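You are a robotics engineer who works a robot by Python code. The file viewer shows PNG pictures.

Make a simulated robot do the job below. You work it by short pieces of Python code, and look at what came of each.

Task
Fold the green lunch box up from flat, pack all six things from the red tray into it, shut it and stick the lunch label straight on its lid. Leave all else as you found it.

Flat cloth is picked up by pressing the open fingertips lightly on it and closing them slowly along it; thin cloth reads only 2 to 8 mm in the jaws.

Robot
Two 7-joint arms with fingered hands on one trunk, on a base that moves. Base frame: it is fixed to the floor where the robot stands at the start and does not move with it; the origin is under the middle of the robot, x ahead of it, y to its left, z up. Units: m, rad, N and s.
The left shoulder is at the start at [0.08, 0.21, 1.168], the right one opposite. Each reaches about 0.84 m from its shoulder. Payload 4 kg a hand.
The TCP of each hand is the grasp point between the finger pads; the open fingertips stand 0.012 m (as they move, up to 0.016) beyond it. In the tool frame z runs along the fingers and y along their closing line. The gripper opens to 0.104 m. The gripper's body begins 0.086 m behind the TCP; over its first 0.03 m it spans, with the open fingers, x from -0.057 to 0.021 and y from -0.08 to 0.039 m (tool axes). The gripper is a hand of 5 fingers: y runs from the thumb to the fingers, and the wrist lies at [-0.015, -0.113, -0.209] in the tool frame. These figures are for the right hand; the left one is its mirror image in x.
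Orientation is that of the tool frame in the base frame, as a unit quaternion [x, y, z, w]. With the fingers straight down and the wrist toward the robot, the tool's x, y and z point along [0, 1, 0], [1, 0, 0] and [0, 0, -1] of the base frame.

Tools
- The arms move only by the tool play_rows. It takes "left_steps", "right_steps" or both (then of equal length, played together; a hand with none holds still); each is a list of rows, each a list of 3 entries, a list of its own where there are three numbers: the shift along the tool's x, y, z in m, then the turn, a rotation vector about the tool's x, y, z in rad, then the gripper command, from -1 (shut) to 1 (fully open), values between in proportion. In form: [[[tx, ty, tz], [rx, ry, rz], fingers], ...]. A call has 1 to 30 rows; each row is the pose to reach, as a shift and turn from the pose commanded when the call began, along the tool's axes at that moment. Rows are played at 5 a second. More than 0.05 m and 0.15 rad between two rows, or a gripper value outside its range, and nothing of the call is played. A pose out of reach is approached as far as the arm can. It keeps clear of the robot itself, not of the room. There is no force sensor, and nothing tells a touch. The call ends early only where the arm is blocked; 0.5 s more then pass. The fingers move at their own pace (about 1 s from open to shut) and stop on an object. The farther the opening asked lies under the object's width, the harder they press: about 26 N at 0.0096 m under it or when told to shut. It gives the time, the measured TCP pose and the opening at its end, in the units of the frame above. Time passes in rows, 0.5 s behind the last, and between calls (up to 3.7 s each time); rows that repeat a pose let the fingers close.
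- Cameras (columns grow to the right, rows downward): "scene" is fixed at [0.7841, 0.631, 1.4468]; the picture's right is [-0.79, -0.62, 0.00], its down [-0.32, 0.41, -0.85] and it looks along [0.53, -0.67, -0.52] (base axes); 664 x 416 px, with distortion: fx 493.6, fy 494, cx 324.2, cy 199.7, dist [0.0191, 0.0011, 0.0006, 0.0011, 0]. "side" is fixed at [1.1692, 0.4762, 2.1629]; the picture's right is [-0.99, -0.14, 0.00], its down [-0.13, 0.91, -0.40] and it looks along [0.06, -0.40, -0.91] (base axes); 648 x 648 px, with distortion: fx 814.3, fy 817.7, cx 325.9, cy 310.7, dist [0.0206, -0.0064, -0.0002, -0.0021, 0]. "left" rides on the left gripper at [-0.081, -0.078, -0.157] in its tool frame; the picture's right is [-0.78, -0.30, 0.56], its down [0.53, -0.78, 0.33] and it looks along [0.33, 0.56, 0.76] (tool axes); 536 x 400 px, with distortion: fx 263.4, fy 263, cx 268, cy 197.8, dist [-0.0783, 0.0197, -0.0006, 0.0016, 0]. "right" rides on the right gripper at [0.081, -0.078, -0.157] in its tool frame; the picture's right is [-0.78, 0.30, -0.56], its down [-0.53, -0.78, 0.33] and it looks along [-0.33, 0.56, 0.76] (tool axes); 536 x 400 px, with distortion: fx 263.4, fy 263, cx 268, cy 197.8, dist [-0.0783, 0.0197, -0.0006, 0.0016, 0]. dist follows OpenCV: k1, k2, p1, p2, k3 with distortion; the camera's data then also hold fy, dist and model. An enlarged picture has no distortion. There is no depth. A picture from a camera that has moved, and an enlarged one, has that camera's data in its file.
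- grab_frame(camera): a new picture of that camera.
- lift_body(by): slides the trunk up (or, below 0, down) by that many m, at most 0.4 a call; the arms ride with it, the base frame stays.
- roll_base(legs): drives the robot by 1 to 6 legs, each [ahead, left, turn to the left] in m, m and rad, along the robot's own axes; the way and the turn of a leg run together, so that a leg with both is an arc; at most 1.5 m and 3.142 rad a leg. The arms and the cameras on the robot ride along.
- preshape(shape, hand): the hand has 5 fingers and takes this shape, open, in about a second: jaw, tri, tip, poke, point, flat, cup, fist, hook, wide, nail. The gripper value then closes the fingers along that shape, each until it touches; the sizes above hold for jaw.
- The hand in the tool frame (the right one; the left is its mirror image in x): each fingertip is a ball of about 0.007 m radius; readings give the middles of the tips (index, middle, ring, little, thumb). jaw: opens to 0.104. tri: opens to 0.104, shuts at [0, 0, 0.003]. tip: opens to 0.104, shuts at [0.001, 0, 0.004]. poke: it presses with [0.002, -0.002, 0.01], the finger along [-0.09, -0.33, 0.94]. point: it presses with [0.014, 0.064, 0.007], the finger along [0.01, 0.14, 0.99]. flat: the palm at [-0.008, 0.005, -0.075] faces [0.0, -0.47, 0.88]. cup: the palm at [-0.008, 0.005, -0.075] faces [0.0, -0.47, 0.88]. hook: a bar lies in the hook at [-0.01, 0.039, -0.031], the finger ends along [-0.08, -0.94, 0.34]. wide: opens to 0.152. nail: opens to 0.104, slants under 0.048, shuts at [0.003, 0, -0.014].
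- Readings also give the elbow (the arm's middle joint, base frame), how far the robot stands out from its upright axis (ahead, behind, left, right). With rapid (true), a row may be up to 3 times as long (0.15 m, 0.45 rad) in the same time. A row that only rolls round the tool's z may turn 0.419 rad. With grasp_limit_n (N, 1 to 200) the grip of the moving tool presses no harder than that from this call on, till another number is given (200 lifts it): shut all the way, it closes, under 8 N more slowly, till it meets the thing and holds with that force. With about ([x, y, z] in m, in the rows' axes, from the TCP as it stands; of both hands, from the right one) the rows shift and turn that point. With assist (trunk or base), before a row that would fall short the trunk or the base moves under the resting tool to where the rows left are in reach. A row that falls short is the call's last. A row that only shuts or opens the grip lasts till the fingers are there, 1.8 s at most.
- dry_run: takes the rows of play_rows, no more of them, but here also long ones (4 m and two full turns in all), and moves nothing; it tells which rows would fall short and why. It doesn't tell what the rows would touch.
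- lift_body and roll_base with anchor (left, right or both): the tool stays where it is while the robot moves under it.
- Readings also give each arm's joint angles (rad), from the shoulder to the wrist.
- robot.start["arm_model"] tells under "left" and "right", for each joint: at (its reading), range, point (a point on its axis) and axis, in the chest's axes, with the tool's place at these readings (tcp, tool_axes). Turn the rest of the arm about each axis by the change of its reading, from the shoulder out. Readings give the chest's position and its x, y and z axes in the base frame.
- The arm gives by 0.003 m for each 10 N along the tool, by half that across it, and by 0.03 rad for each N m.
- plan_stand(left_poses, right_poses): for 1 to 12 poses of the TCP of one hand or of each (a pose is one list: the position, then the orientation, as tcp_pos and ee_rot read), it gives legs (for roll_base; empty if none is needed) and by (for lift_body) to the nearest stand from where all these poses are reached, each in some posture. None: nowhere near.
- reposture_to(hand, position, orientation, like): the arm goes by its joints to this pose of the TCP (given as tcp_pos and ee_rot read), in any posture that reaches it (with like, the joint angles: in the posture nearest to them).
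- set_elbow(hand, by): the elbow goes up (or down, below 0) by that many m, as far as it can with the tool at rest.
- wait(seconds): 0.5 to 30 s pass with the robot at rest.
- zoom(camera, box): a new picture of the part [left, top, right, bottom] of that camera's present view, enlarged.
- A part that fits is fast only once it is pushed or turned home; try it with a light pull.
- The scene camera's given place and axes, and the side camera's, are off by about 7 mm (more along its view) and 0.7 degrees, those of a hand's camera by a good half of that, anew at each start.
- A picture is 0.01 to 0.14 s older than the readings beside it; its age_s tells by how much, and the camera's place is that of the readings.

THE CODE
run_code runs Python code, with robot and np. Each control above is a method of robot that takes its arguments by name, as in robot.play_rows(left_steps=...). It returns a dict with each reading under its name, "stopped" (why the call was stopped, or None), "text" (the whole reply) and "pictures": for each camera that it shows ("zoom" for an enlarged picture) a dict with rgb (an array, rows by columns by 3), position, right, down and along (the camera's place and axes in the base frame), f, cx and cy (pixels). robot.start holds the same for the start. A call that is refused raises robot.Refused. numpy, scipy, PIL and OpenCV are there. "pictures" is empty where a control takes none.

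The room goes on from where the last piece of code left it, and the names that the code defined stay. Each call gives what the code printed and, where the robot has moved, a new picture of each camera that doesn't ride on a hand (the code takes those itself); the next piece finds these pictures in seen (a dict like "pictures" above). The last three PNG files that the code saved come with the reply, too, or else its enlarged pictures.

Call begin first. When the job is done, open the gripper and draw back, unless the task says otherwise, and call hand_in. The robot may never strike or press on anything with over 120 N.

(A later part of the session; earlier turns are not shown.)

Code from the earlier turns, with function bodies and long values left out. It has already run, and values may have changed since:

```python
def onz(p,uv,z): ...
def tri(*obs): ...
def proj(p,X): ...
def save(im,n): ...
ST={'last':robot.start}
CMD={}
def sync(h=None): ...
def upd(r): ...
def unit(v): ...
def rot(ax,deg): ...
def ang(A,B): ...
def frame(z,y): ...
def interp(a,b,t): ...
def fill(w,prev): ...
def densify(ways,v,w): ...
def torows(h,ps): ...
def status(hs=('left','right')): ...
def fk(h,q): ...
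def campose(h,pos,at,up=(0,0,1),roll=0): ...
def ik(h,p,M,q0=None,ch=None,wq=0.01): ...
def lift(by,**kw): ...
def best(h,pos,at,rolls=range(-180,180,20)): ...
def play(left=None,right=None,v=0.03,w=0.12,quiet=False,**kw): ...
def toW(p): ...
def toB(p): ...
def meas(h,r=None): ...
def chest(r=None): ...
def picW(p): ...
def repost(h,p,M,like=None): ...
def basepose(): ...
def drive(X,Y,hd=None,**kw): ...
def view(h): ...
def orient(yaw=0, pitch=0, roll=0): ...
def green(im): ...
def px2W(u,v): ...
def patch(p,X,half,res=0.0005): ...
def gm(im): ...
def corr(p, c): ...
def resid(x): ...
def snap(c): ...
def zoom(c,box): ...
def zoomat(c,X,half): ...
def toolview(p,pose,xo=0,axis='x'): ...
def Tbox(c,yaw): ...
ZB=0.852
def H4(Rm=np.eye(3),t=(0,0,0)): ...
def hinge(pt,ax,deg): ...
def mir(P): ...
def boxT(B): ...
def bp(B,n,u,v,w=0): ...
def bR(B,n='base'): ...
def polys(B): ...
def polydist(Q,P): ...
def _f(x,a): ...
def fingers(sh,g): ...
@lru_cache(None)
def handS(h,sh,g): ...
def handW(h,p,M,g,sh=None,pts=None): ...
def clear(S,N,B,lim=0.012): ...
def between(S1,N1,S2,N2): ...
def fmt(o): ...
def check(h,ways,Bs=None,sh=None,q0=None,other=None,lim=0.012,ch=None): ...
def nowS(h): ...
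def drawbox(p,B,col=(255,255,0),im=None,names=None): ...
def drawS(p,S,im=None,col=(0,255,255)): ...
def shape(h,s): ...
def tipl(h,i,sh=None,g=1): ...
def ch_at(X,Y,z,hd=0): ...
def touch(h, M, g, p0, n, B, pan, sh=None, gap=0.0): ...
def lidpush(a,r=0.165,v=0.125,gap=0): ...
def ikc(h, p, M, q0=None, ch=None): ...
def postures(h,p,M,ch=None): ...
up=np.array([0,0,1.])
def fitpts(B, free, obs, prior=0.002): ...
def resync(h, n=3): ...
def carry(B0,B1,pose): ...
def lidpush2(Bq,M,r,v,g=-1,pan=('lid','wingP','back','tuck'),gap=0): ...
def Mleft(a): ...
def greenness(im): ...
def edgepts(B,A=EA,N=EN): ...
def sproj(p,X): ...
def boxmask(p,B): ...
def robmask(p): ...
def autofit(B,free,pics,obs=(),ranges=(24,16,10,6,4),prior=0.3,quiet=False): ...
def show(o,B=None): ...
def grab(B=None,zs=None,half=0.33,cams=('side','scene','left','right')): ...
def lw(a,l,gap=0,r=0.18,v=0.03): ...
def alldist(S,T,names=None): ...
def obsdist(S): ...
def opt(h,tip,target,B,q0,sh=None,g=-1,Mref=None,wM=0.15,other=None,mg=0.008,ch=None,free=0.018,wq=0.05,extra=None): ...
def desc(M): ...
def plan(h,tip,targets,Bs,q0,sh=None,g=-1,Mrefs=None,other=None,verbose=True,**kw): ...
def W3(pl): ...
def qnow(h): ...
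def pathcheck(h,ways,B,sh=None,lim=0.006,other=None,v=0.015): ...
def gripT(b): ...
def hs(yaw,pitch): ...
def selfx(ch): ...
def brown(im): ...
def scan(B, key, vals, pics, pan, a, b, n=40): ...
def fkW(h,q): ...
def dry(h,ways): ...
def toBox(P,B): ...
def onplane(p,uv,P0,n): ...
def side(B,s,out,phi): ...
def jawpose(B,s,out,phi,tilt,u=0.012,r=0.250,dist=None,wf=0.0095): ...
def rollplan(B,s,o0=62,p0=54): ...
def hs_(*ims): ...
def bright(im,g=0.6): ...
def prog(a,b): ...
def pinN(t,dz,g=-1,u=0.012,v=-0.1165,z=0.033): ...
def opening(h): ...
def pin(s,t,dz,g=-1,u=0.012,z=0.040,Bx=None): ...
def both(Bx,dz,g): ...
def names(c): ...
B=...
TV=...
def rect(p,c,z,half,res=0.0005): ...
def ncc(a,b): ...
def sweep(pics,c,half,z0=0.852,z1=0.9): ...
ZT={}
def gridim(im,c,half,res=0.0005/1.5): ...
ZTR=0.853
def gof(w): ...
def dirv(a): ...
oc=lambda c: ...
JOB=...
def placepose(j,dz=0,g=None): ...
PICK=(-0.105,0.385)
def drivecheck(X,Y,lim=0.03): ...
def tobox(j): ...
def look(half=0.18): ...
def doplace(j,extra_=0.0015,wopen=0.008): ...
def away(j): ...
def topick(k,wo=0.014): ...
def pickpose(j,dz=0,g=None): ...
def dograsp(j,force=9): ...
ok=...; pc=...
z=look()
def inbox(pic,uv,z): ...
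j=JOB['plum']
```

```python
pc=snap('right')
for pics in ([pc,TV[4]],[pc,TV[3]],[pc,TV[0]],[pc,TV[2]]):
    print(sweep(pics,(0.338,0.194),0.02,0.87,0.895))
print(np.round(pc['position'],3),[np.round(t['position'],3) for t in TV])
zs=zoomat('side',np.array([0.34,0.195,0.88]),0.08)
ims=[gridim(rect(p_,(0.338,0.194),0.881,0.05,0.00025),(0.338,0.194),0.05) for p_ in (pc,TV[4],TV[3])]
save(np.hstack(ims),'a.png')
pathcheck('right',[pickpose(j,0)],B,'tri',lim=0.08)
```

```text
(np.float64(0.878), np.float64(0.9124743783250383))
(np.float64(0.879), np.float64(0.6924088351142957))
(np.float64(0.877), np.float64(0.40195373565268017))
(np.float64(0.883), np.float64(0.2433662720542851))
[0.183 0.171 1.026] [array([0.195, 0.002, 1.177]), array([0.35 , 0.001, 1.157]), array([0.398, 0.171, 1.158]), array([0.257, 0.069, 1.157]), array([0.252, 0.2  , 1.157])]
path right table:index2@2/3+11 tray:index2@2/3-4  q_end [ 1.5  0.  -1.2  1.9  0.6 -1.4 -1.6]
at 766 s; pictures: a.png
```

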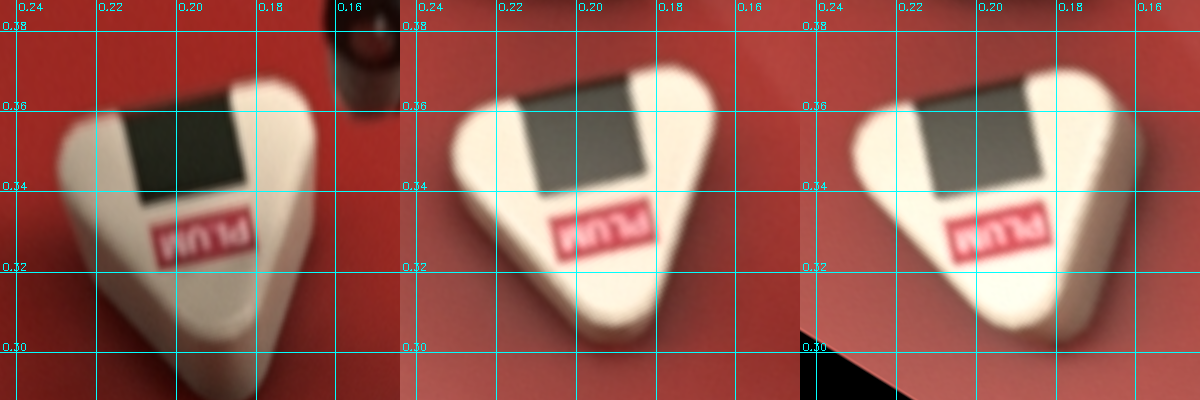

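```python
j['c']=oc((0.3412,0.1957))-0.0017*np.array([0.95,-0.32]); j['h']=0.020
ok=dograsp(j,8)
pc=snap('right'); save(pc['rgb'],'a.png')
```

```text
at [0.3404 0.2017 0.8737] want [0.3413 0.2015] 0.873
opening 0.0541 [[8.4, 33.5, 4.4], [-9.1, 34.7, 4.7], [-1.1, -35.4, 2.9]]
right p [0.3406 0.2034 0.9226] err mm [-1.5  1.7 -0.4] deg 0.2 open 0.054 q [ 1.41  0.21 -1.3   1.99  0.72 -1.44 -1.32]
at 774 s; pictures: scene, side, a.png
```

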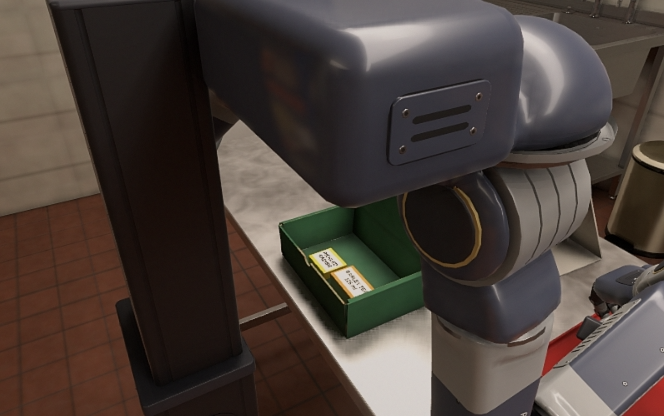

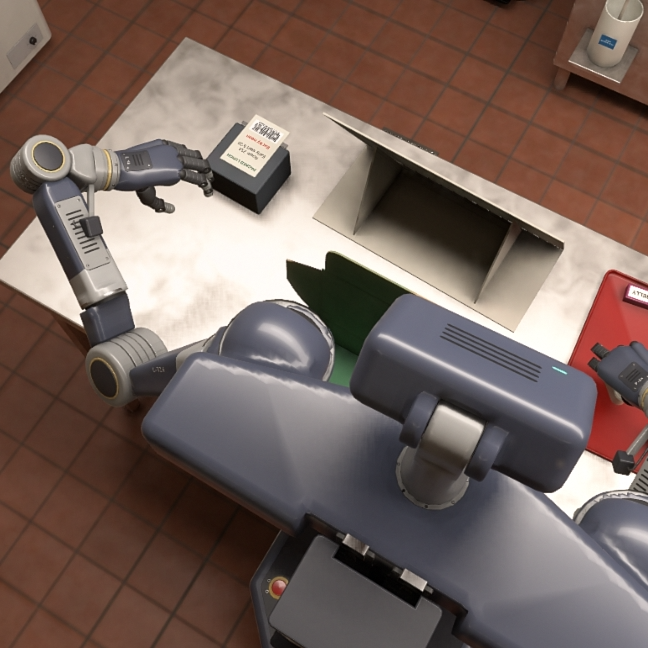

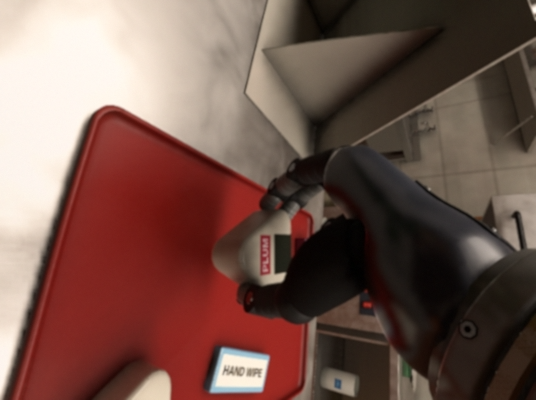

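```python
pm,Mm=meas('right')
im1=gridim(rect(pc,pm[:2],0.880+pm[2]-j['zg'],0.05,0.00025),pm[:2],0.05)
ok=tobox(j); print(opening('right'))
pc=snap('right'); pm,Mm=meas('right')
im2=gridim(rect(pc,pm[:2],0.880+pm[2]-j['zg'],0.05,0.00025),pm[:2],0.05)
z=zoomat('scene',pm,0.1)
save(np.hstack([im1,bright(im2)]),'a.png'); save(bright(z['rgb']),'b.png'); save(bright(pc['rgb']),'c.png')
```

```text
path right clear  q_end [ 1.5  0.4 -1.1  2.2  0.8 -1.6 -1. ]
None [] [-0.3829  0.6166  0.2857]
path right clear  q_end [ 0.7  0.8 -1.   1.6  1.1 -1.3 -1.2]
right p [0.1497 0.5134 0.97  ] err mm [-0.4  1.6  1. ] deg 0.4 open 0.0538 q [ 0.73  0.76 -1.03  1.62  1.1  -1.31 -1.22]
0.0538
at 783 s; pictures: scene, side, a.png, b.png, c.png
```

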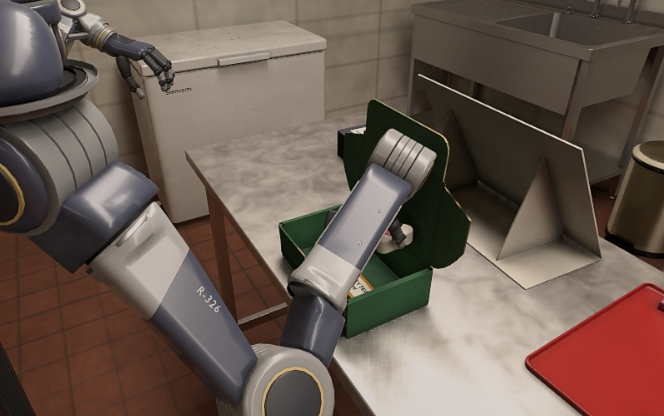

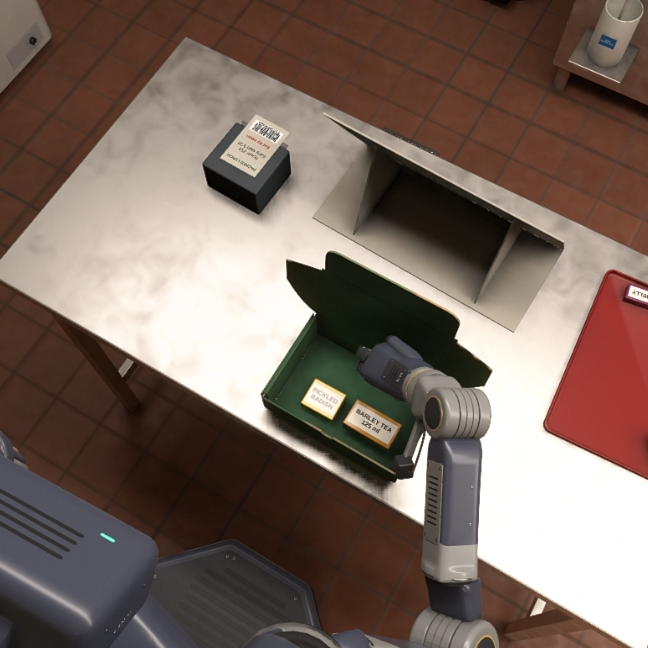

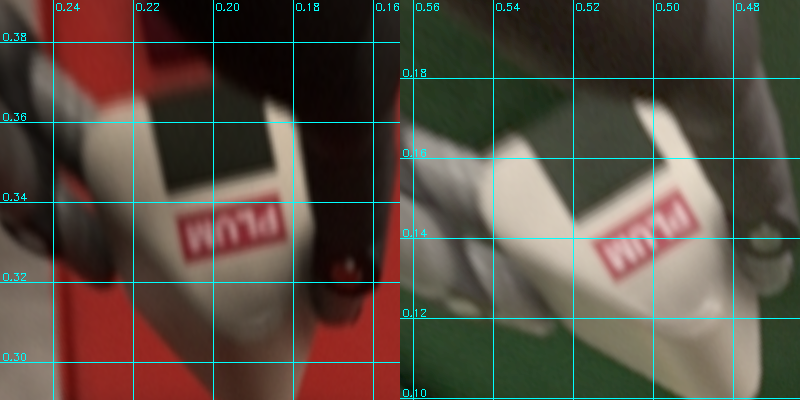

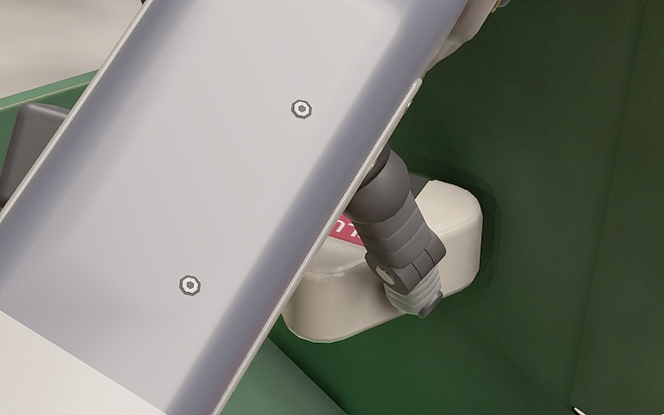

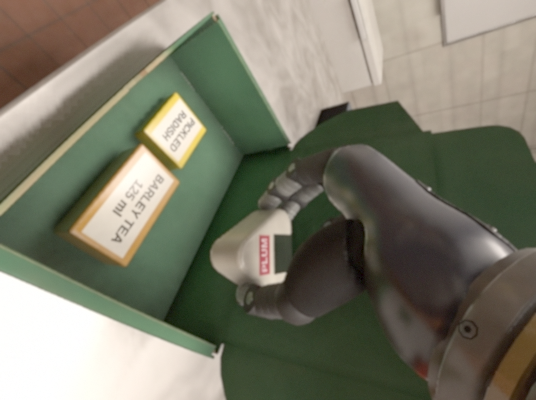

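```python
j['uv']=(-0.038,0.048)
ok=doplace(j,0.001,0.008); pc=snap('right')
def away(j):
    p,M,g=CMD['right']
    w=[(np.array([0.08,min(p[1],0.5),1.0]),M,g),(np.array([0.035,0.335,1.0]),orient(50,0,0),g)]
    return pathcheck('right',w,B,'tri') and play(right=w,v=0.03,quiet=True)
if ok: ok=away(j)
z=look(); save(bright(pc['rgb']),'b.png')
```

```text
right p [0.1475 0.5126 0.8728] err mm [-1.6  1.8  1.8] deg 0.4 open 0.0537 q [ 0.78  0.58 -1.12  1.47  1.04 -1.14 -1.44]
right p [0.1482 0.5124 0.9753] err mm [-0.9  1.5  1.3] deg 0.3 open 0.0692 q [ 0.73  0.77 -1.03  1.63  1.11 -1.32 -1.2 ]
path right clear  q_end [ 1.2  0.7 -0.9  1.9  1.1 -1.7 -0.7]
at 793 s; pictures: scene, side, a.png, b.png
```

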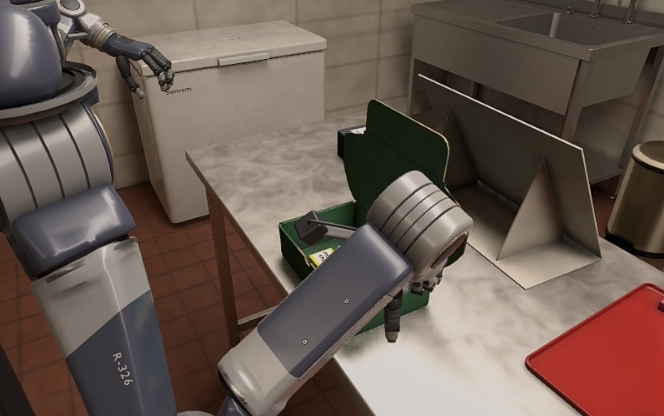

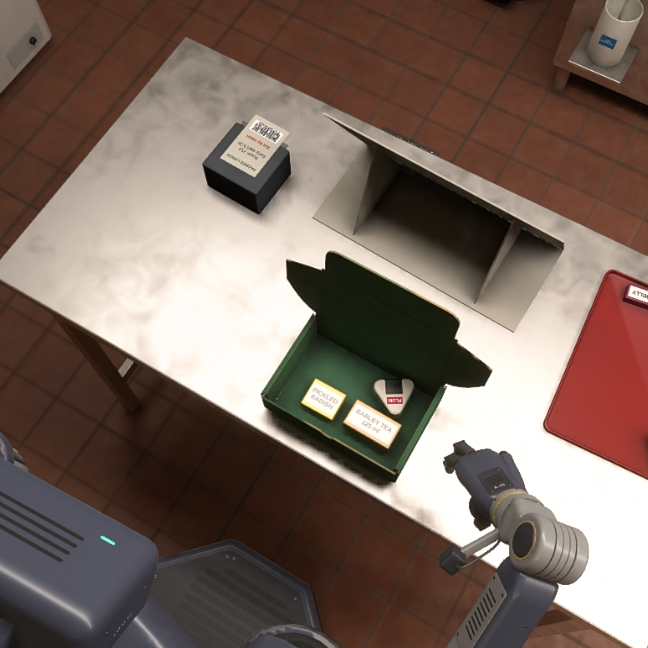

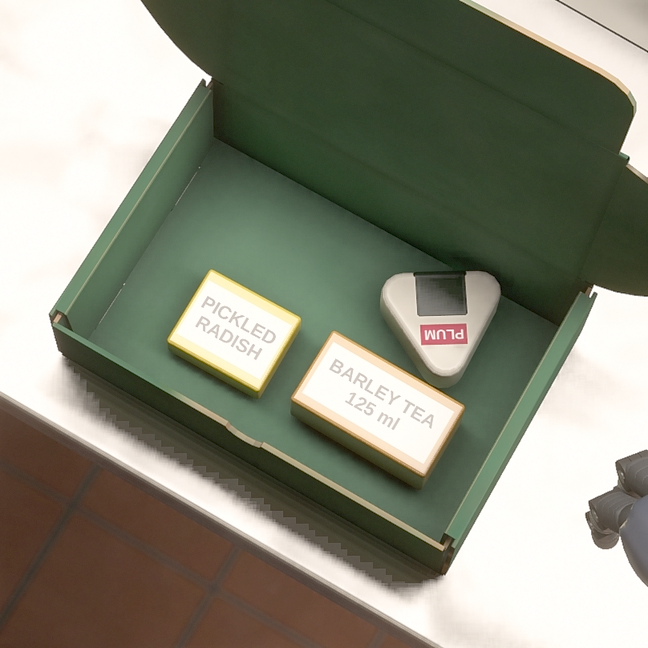

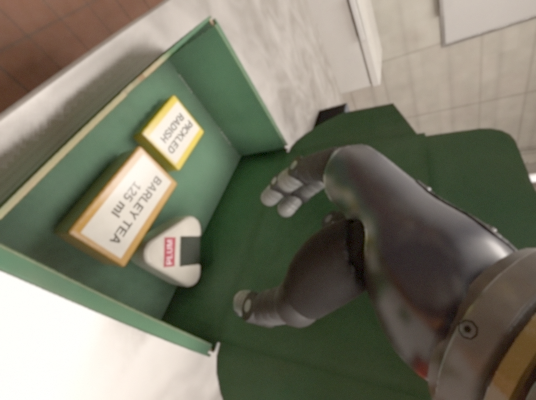

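```python
print([inbox(z,uv,ZB+0.027) for uv in [(381,288),(500,290),(445,374)]])
PICK0=PICK; PICK=(-0.16,0.385)
ZT['salmon']=0.880
j=JOB['salmon']; j['h']=0.0215; j['c']=oc((0.2935,0.0793))-0.0017*np.array([0.95,-0.32])
print(topick('salmon',0.013))
pathcheck('right',[pickpose(j,0)],B,'tri',lim=0.06)
```

```text
[array([-0.0359,  0.016 ,  0.027 ]), array([-0.0682,  0.0741,  0.027 ]), array([-0.0099,  0.0705,  0.027 ])]
None [] [-0.1535  0.3875  0.744 ]
path right clear  q_end [ 1.5  0.4 -1.1  1.8  1.  -1.5 -1.6]
right p [0.2921 0.0877 0.9184] err mm [-1.6  2.7 -1.1] deg 0.2 open 0.0736 q [ 1.45  0.4  -1.03  1.79  1.   -1.53 -1.56]
True
path right table:index2@2/3+12 tray:index2@2/3-3  q_end [ 1.5  0.3 -1.1  1.7  0.9 -1.5 -1.7]
at 798 s; pictures: scene, side, a.png
```

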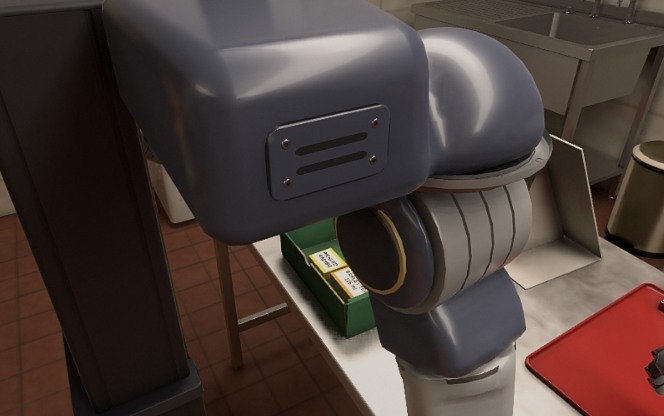

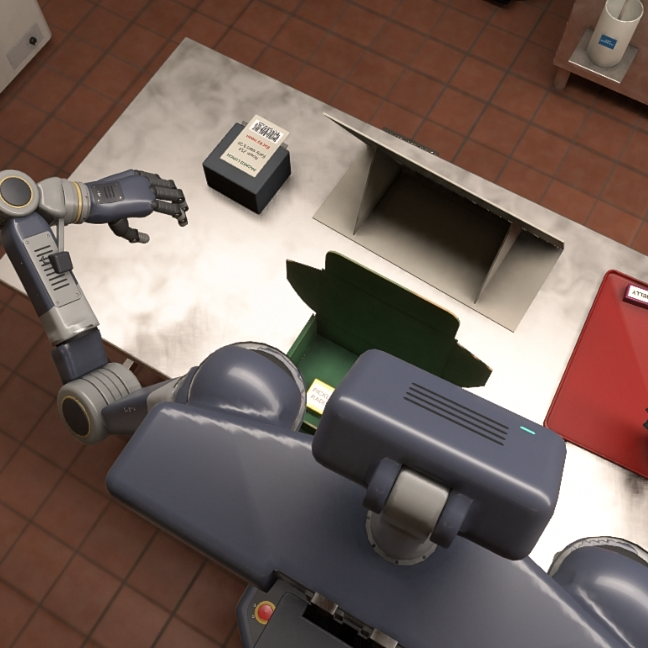

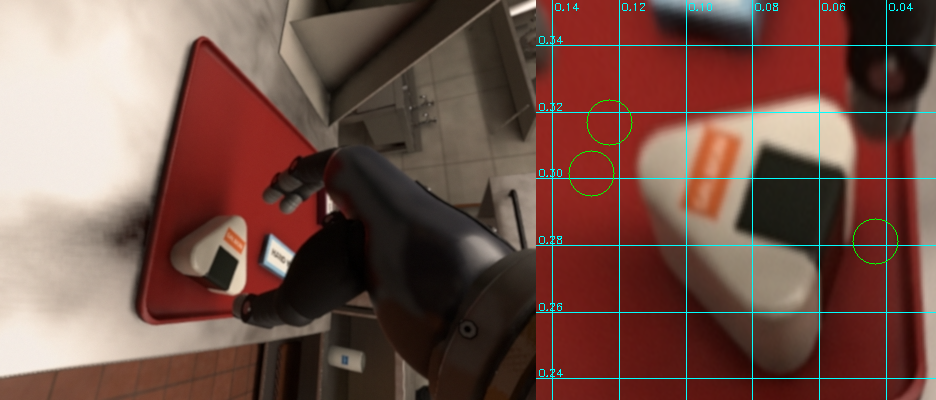

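```python
j['c']=oc((0.2950,0.0793))-0.0017*np.array([0.95,-0.32])
ok=dograsp(j,8)
pc0=snap('right')
j['uv']=(-0.038,-0.038)
if ok and 0.05<opening('right')<0.06:
    ok=tobox(j); print(opening('right'))
    pc=snap('right'); pm,Mm=meas('right')
    im2=gridim(rect(pc,pm[:2],0.880+pm[2]-j['zg'],0.05,0.00025),pm[:2],0.05)
    save(np.hstack([pc0['rgb'],bright(pc['rgb']),bright(im2)]),'a.png')
    S,N=handW('right',*placepose(j,0),'tri',None); print(fmt(clear(S,N,B,0.012)))
```

```text
at [0.2942 0.0842 0.8747] want [0.2951 0.0851] 0.8744999999999999
opening 0.0555 [[8.1, 34.8, 4.6], [-8.9, 34.9, 4.0], [0.2, -35.3, 2.1]]
right p [0.2952 0.0856 0.9249] err mm [-0.1  2.6  0.4] deg 0.3 open 0.0554 q [ 1.44  0.43 -1.04  1.79  1.02 -1.52 -1.53]
path right clear  q_end [ 1.3  0.5 -1.   2.   0.8 -1.5 -0.9]
None [] [-0.3818  0.6177 -0.0008]
path right clear  q_end [ 0.5  0.8 -1.1  1.6  1.  -1.2 -1. ]
right p [0.149  0.5994 0.9699] err mm [ 0.6  2.6 -0.6] deg 0.2 open 0.0546 q [ 0.49  0.8  -1.05  1.59  0.99 -1.23 -1.01]
0.0546
base:index2+9 innN:middle0+7 table:index2+11
at 815 s; pictures: scene, side, a.png
```

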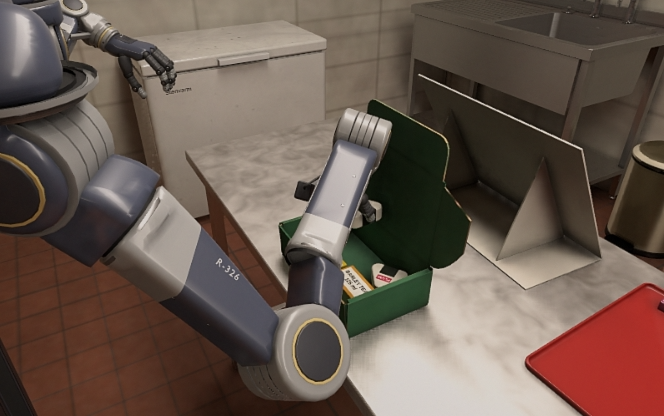

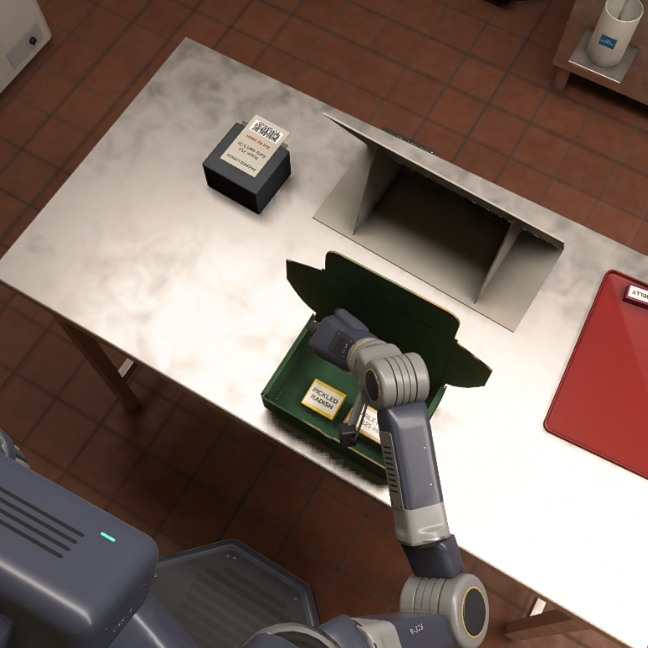

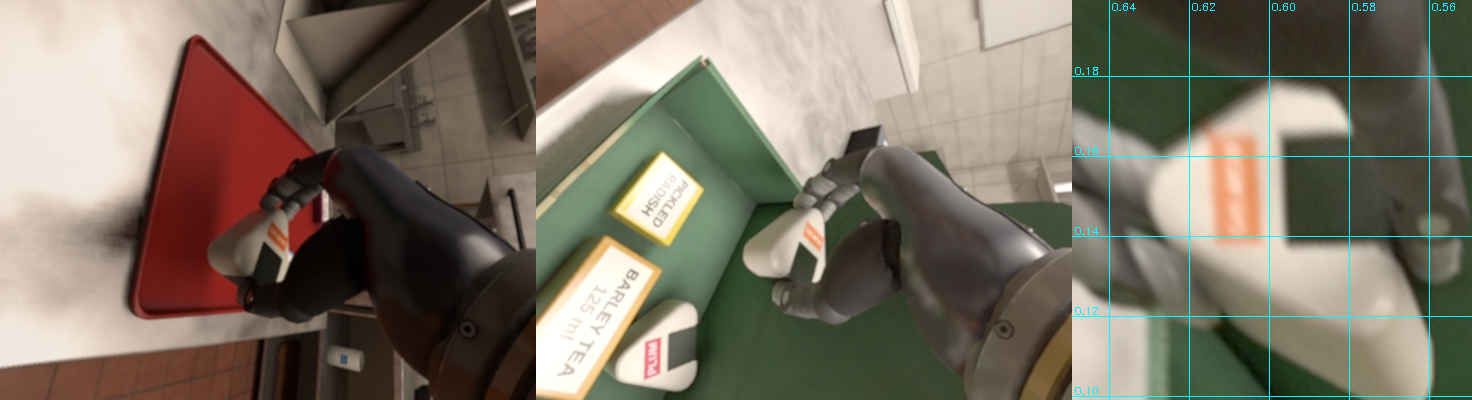

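```python
j['uv']=(-0.039,-0.038)
ok=doplace(j,0.001,0.006); pc=snap('right')
if ok: ok=away(j)
z=look(); save(bright(pc['rgb']),'b.png')
```

```text
right p [0.149  0.5977 0.8736] err mm [-0.4  0.8  1.1] deg 0.3 open 0.0552 q [ 0.53  0.63 -1.13  1.43  0.94 -1.03 -1.2 ]
right p [0.1496 0.5969 0.9741] err mm [0.2 0.  0.1] deg 0.3 open 0.0681 q [ 0.48  0.8  -1.03  1.59  0.99 -1.24 -1.01]
path right clear  q_end [ 1.2  0.7 -0.9  1.9  1.1 -1.8 -0.7]
at 825 s; pictures: scene, side, a.png, b.png
```

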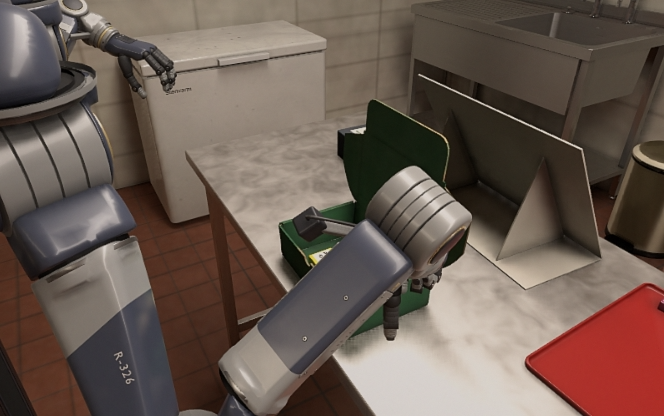

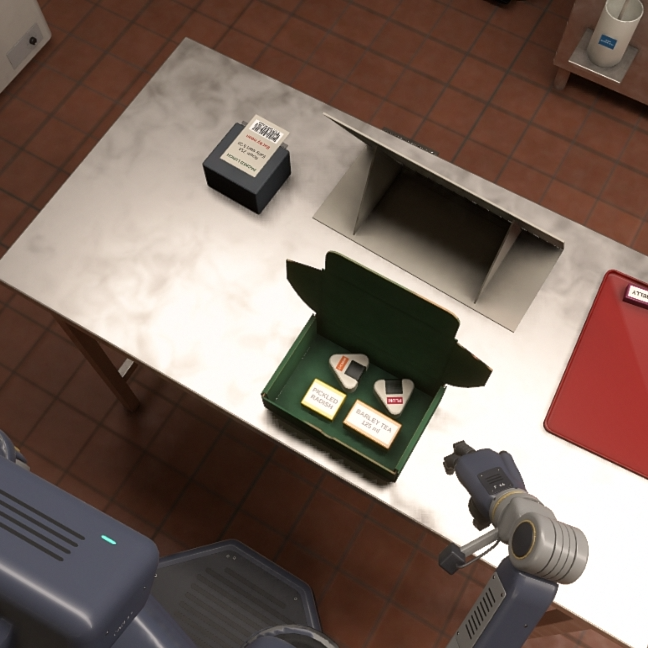

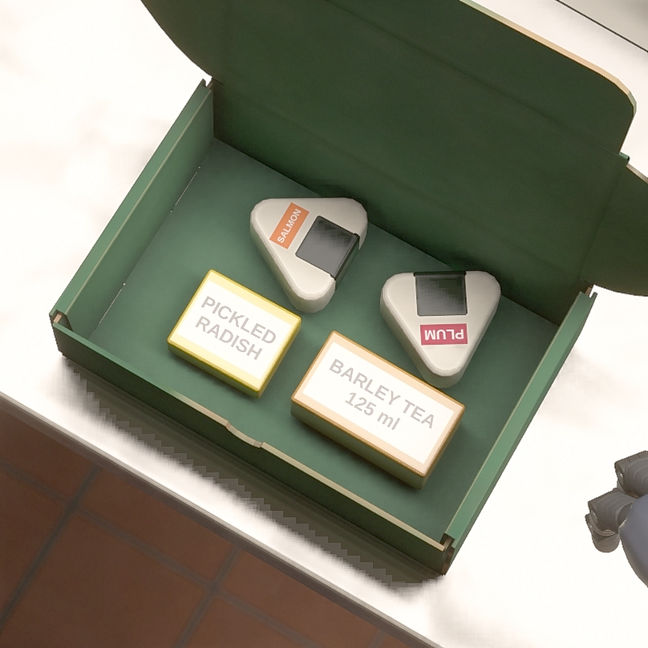

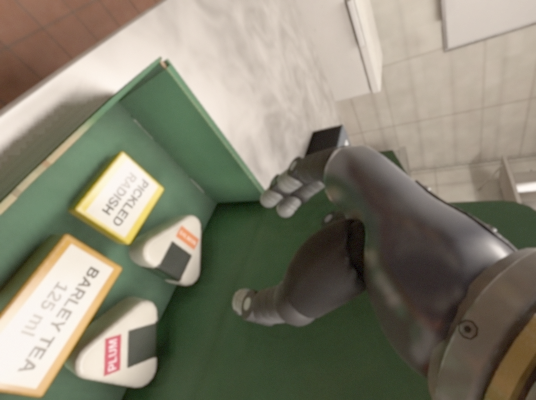

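```python
PICK=(-0.095,0.385)
j=JOB['jelly']; j['roll']=-12; j['h']=0.016; j['c']=np.array([0.529,0.2075])
print(topick('jelly',0.012))
pathcheck('right',[pickpose(j,0)],B,'tri',lim=0.03)
```

```text
None [] [-0.0945  0.384   0.2284]
path right clear  q_end [ 0.4  1.1 -0.8  0.6  1.4 -1.4 -1.8]
right p [0.53   0.2065 0.9147] err mm [ 1.  -1.   0.7] deg 0.3 open 0.0917 q [ 0.41  1.09 -0.84  0.65  1.39 -1.45 -1.77]
True
path right tray:index2@2/3-7 table:index2@2/3+8  q_end [ 0.4  1.1 -0.8  0.5  1.4 -1.4 -1.9]
at 832 s; pictures: scene, side, a.png
```

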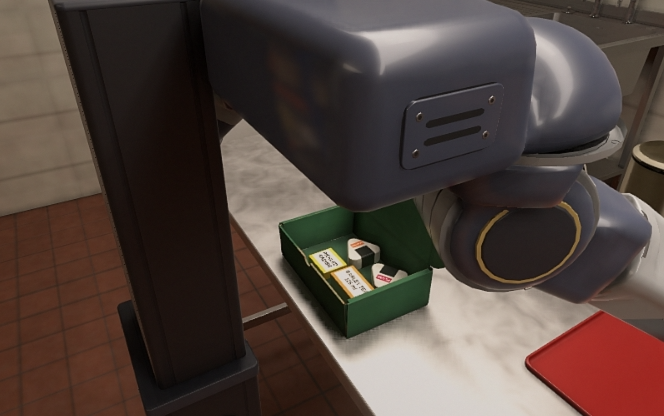

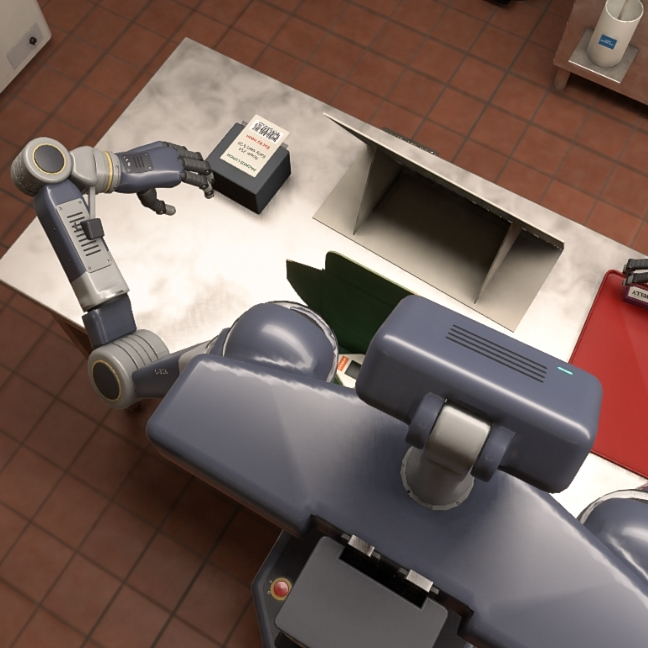

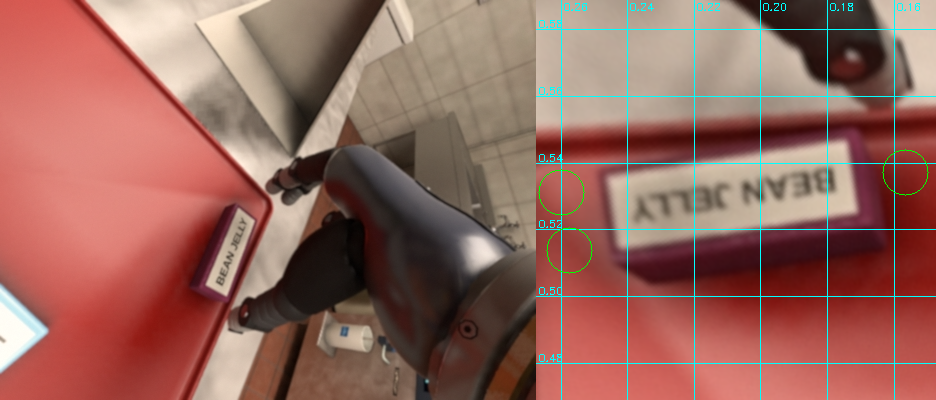

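```python
j['c']=np.array([0.530,0.208])
ok=dograsp(j,7)
pc0=snap('right')
j['uv']=(0.0235,0.045); j['z0']=0.033
if ok and 0.068<opening('right')<0.08:
    ok=tobox(j); print(opening('right'))
    pc=snap('right'); pm,Mm=meas('right')
    im2=gridim(rect(pc,pm[:2],0.872+pm[2]-j['zg'],0.05,0.00025),pm[:2],0.05)
    save(np.hstack([pc0['rgb'],bright(pc['rgb']),bright(im2)]),'a.png')
    S,N=handW('right',*placepose(j,0),'tri',None); print(fmt(clear(S,N,B,0.012)))
else: save(pc0['rgb'],'a.png')
```

```text
at [0.5295 0.2069 0.8685] want [0.53  0.208] 0.869
opening 0.0767 [[9.6, 46.5, 3.9], [-7.6, 45.6, 5.0], [0.2, -44.4, 3.2]]
right p [0.5303 0.2085 0.9182] err mm [ 0.9  1.2 -0.8] deg 0.2 open 0.0768 q [ 0.42  1.1  -0.86  0.66  1.4  -1.45 -1.76]
path right clear  q_end [ 1.3  0.5 -0.9  2.1  1.  -1.8 -0.8]
None [] [-0.3756  0.6251  0.1711]
path right clear  q_end [ 0.8  0.7 -1.   1.7  1.2 -1.5 -1.1]
right p [0.0876 0.514  0.9645] err mm [ 0.1  0.6 -0.5] deg 0.2 open 0.0754 q [ 0.77  0.73 -1.04  1.7   1.17 -1.52 -1.07]
0.0754
innP:thumb2+9
at 850 s; pictures: scene, side, a.png
```

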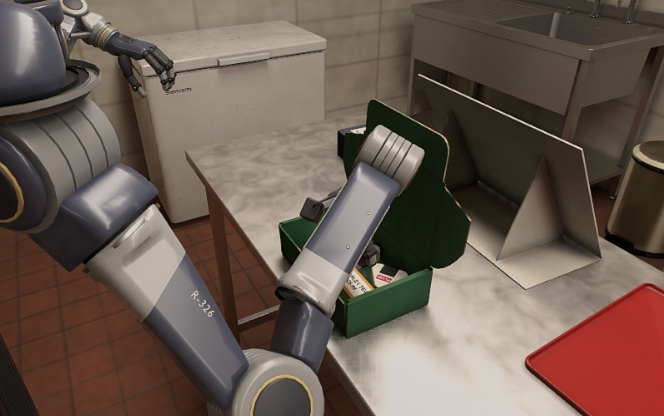

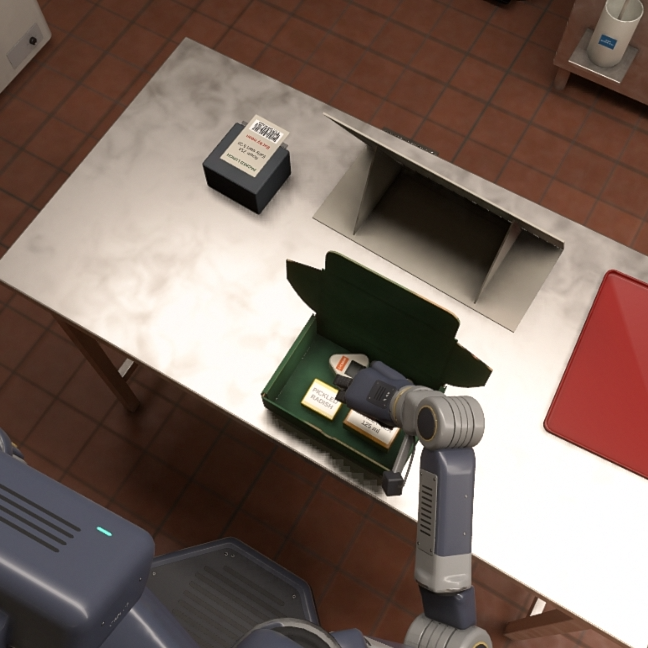

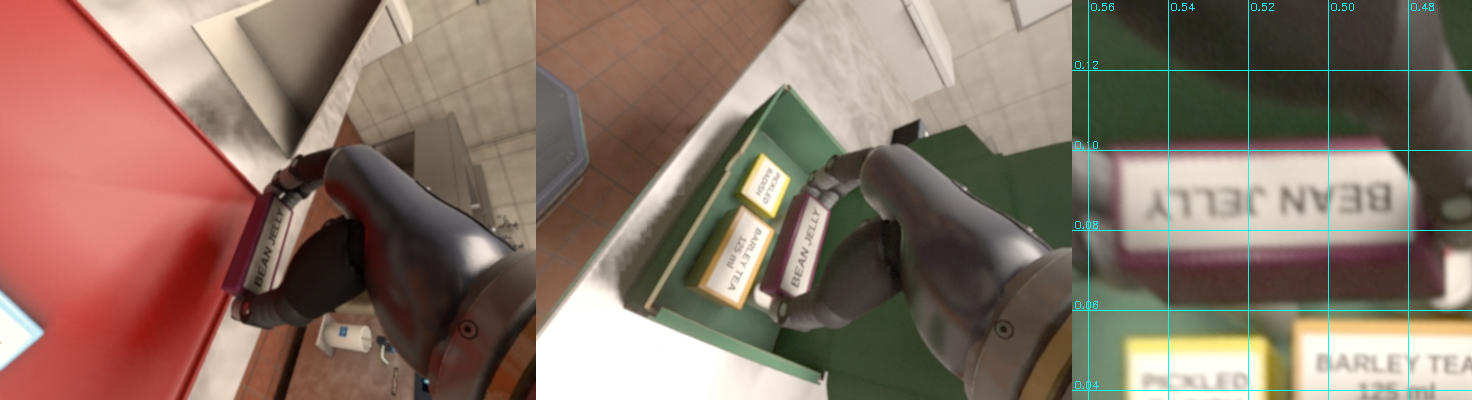

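```python
ok=doplace(j,0.0025,0.008); pc=snap('right')
if ok: ok=away(j)
z=look(); save(bright(z['rgb']),'b.png')
PICK=(-0.105,0.385)
j=JOB['wipe']; j['h']=0.012
if ok: print(topick('wipe',0.012))
```

```text
right p [0.0874 0.5128 0.8978] err mm [-0.2 -0.6 -0.7] deg 0.0 open 0.0749 q [ 0.83  0.61 -1.13  1.61  1.09 -1.41 -1.22]
right p [0.0878 0.5136 0.9746] err mm [0.3 0.2 0.6] deg 0.1 open 0.0837 q [ 0.76  0.75 -1.02  1.71  1.18 -1.54 -1.05]
path right clear  q_end [ 1.2  0.7 -0.9  1.9  1.1 -1.8 -0.7]
None [] [-0.1019  0.3815  0.343 ]
path right clear  q_end [ 0.9  0.9 -0.9  1.1  1.3 -1.6 -1.4]
right p [0.4159 0.0902 0.9095] err mm [-0.9 -0.8 -0.5] deg 0.2 open 0.0466 q [ 0.87  0.89 -0.9   1.09  1.31 -1.62 -1.4 ]
True
at 865 s; pictures: scene, side, b.png, a.png
```

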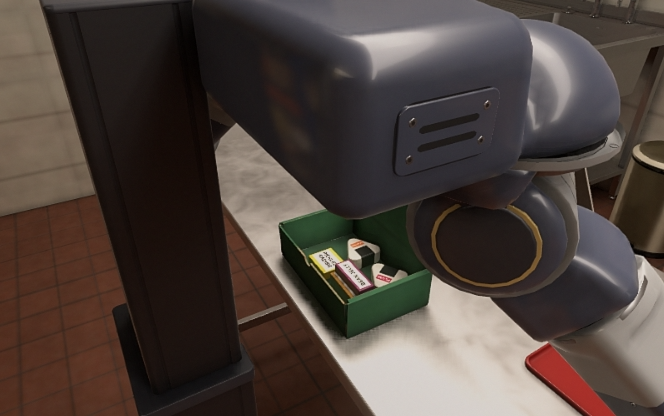

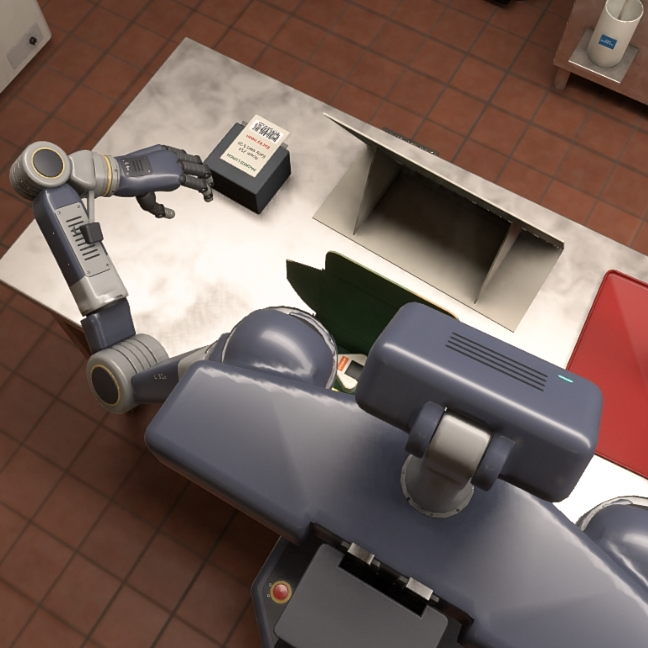

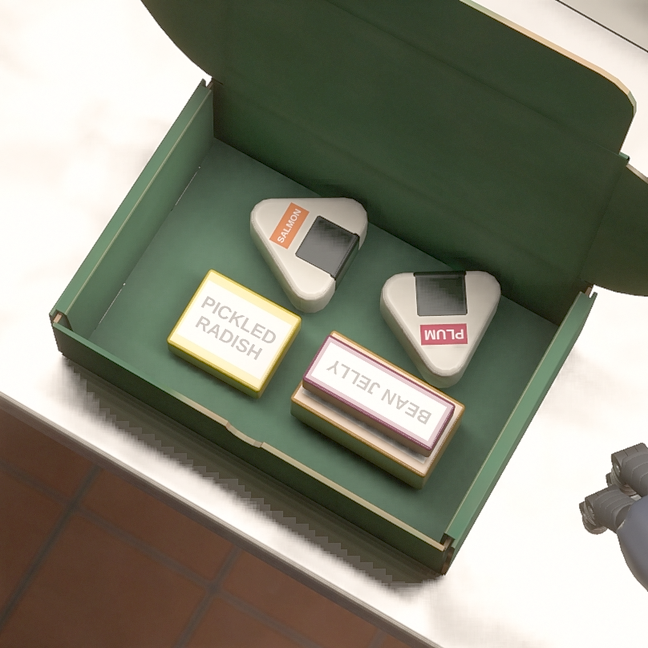

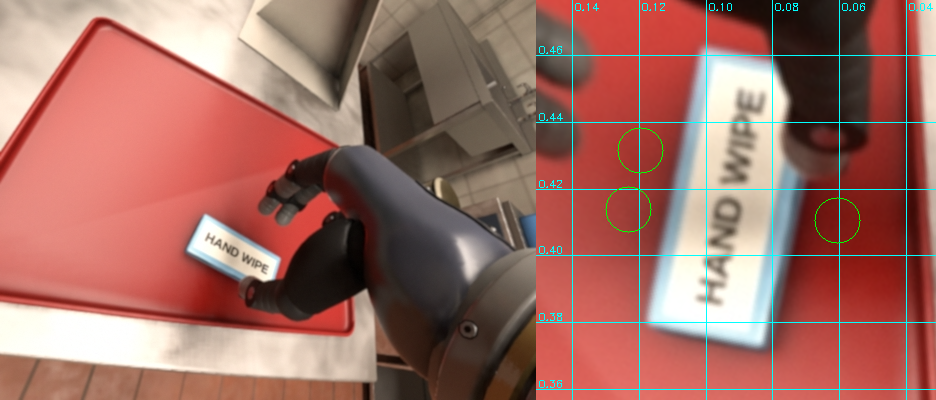

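```python
j['c']=np.array([0.4172,0.0915])
play(right=[pickpose(j,0.008)],v=0.01)
for dz in (0.004,0.002,0.0,-0.0015,-0.003):
    play(right=[pickpose(j,dz)],v=0.002,quiet=True); r=ST['last']
    print(dz,np.round(meas('right')[0],4),np.round(np.array(r['right_fingertips'])[[0,1,4]]*1000,1).tolist())
    if meas('right')[0][2]-pickpose(j,dz)[0][2]>0.002: break
```

```text
right p [0.4166 0.0907 0.8737] err mm [-0.6 -0.8  0.7] deg 0.3 open 0.0475 q [ 0.86  0.84 -0.91  1.03  1.28 -1.56 -1.47]
0.004 [0.4178 0.0917 0.8687] [[9.5, 31.0, 4.1], [-8.8, 31.4, 4.5], [0.4, -30.6, 3.0]]
0.002 [0.4166 0.0919 0.8661] [[9.5, 31.0, 4.1], [-8.8, 31.4, 4.5], [0.4, -30.6, 3.0]]
0.0 [0.417  0.0931 0.8656] [[9.5, 31.0, 4.1], [-8.8, 31.4, 4.5], [0.4, -30.6, 3.0]]
-0.0015 [0.4172 0.0931 0.8654] [[9.5, 31.0, 4.1], [-8.8, 31.4, 4.5], [0.0, -32.4, 3.1]]
-0.003 [0.4172 0.0936 0.8653] [[9.5, 31.0, 4.1], [-8.8, 31.4, 4.5], [0.0, -32.4, 3.1]]
at 869 s; pictures: scene, side
```

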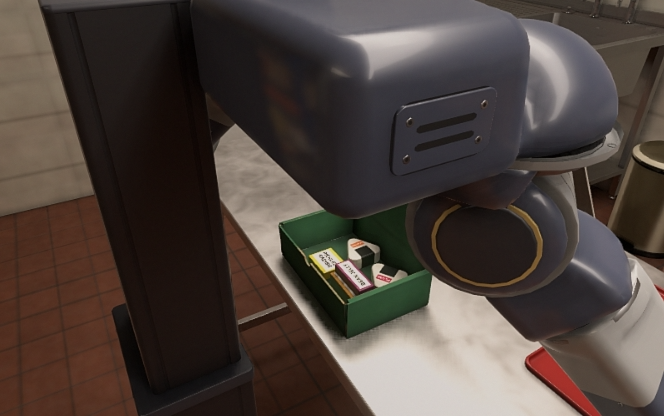

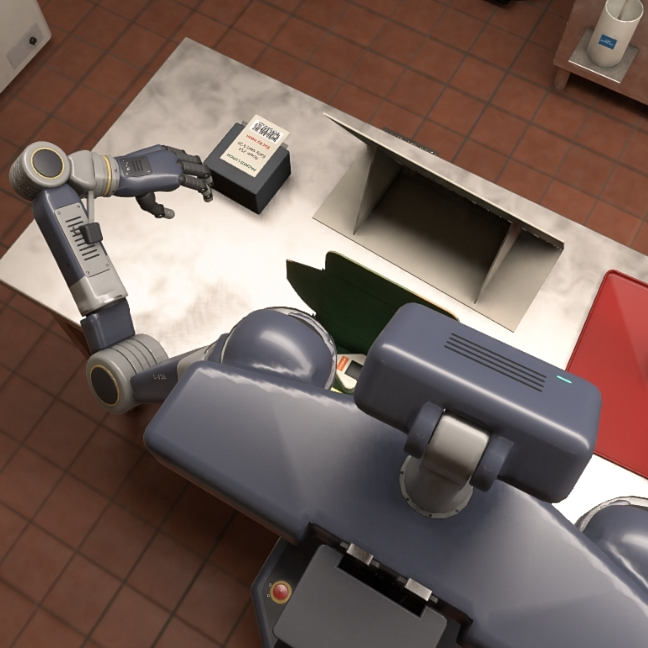

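```python
Mw=orient(j['yaw'],1.5,0); pw=np.r_[j['c'],0.8645]
gc=gof(0.024); j['gc']=gc
play(right=[(pw,Mw,gof(0.048))],v=0.002)
play(right=[(pw,Mw,gof(0.040)),(pw,Mw,gc),(pw,Mw,gc),(pw,Mw,gc)],grasp_limit_n=6,quiet=True)
r=upd(robot.wait(seconds=1.0)); print('opening',opening('right'),np.round(np.array(r['right_fingertips'])[[0,1,4]]*1000,1).tolist(),np.round(meas('right')[0],4))
j['zg']=meas('right')[0][2]
play(right=[(pw+up*0.008,Mw,gc)],v=0.003); play(right=[(pw+up*0.025,Mw,gc)],v=0.006)
pc=snap('right'); save(pc['rgb'],'a.png'); save(zoom('right',[150,170,350,320])['rgb'],'b.png')
```

```text
right p [0.4168 0.0934 0.8661] err mm [-0.4  1.9  1.6] deg 0.5 open 0.0482 q [ 0.86  0.84 -0.9   1.    1.29 -1.55 -1.5 ]
opening 0.0329 [[7.5, 24.1, 3.4], [-9.7, 23.9, 2.6], [0.3, -23.4, 2.8]] [0.4161 0.0929 0.867 ]
right p [0.4165 0.0916 0.872 ] err mm [-0.7  0.1 -0.5] deg 0.4 open 0.0327 q [ 0.86  0.84 -0.9   1.01  1.29 -1.56 -1.49]
right p [0.4152 0.0936 0.8895] err mm [-2.   2.1 -0. ] deg 0.4 open 0.0327 q [ 0.88  0.87 -0.92  1.06  1.32 -1.58 -1.44]
at 875 s; pictures: scene, side, a.png, b.png
```

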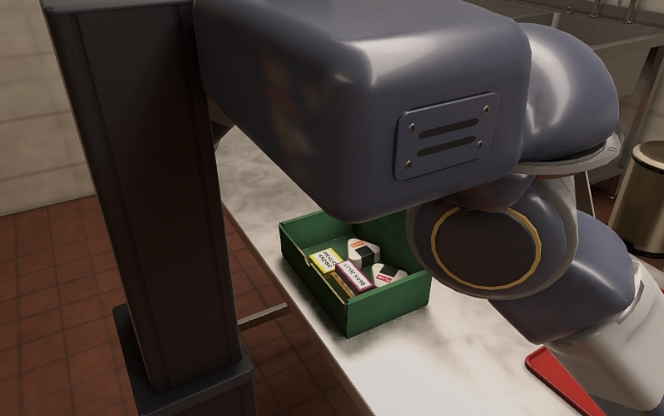

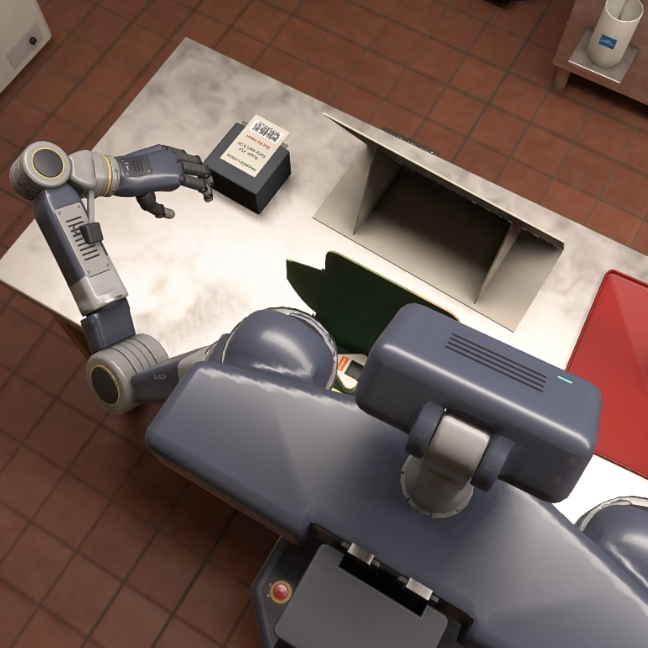

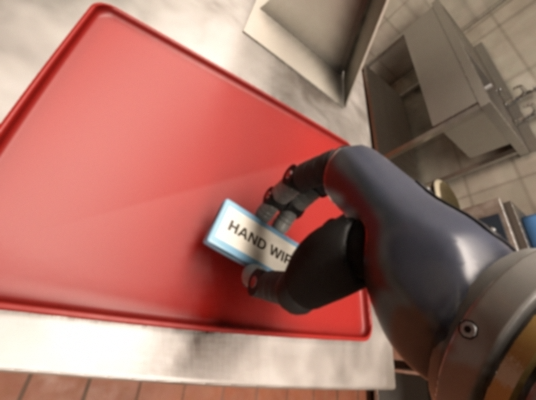

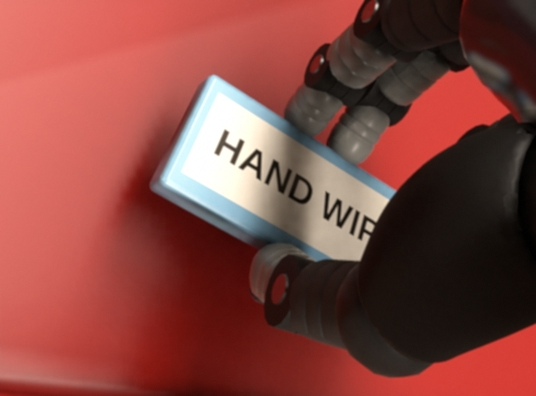

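```python
z0_=zoom('right',[150,170,350,320])['rgb']
r=upd(robot.wait(seconds=10)); print(opening('right'))
play(right=[(pw+up*0.025+[0.02,0,0],Mw,gc),(pw+up*0.025-[0.02,0,0],Mw,gc),(pw+up*0.025,Mw,gc)],v=0.02)
r=upd(robot.wait(seconds=5)); print(opening('right'))
z1_=zoom('right',[150,170,350,320])['rgb']
save(np.hstack([z0_,z1_]),'a.png')
```

```text
0.0337
right p [0.4146 0.0917 0.8881] err mm [-2.6  0.2 -1.4] deg 0.4 open 0.0337 q [ 0.87  0.86 -0.9   1.05  1.31 -1.59 -1.45]
0.0337
at 891 s; pictures: scene, side, a.png
```

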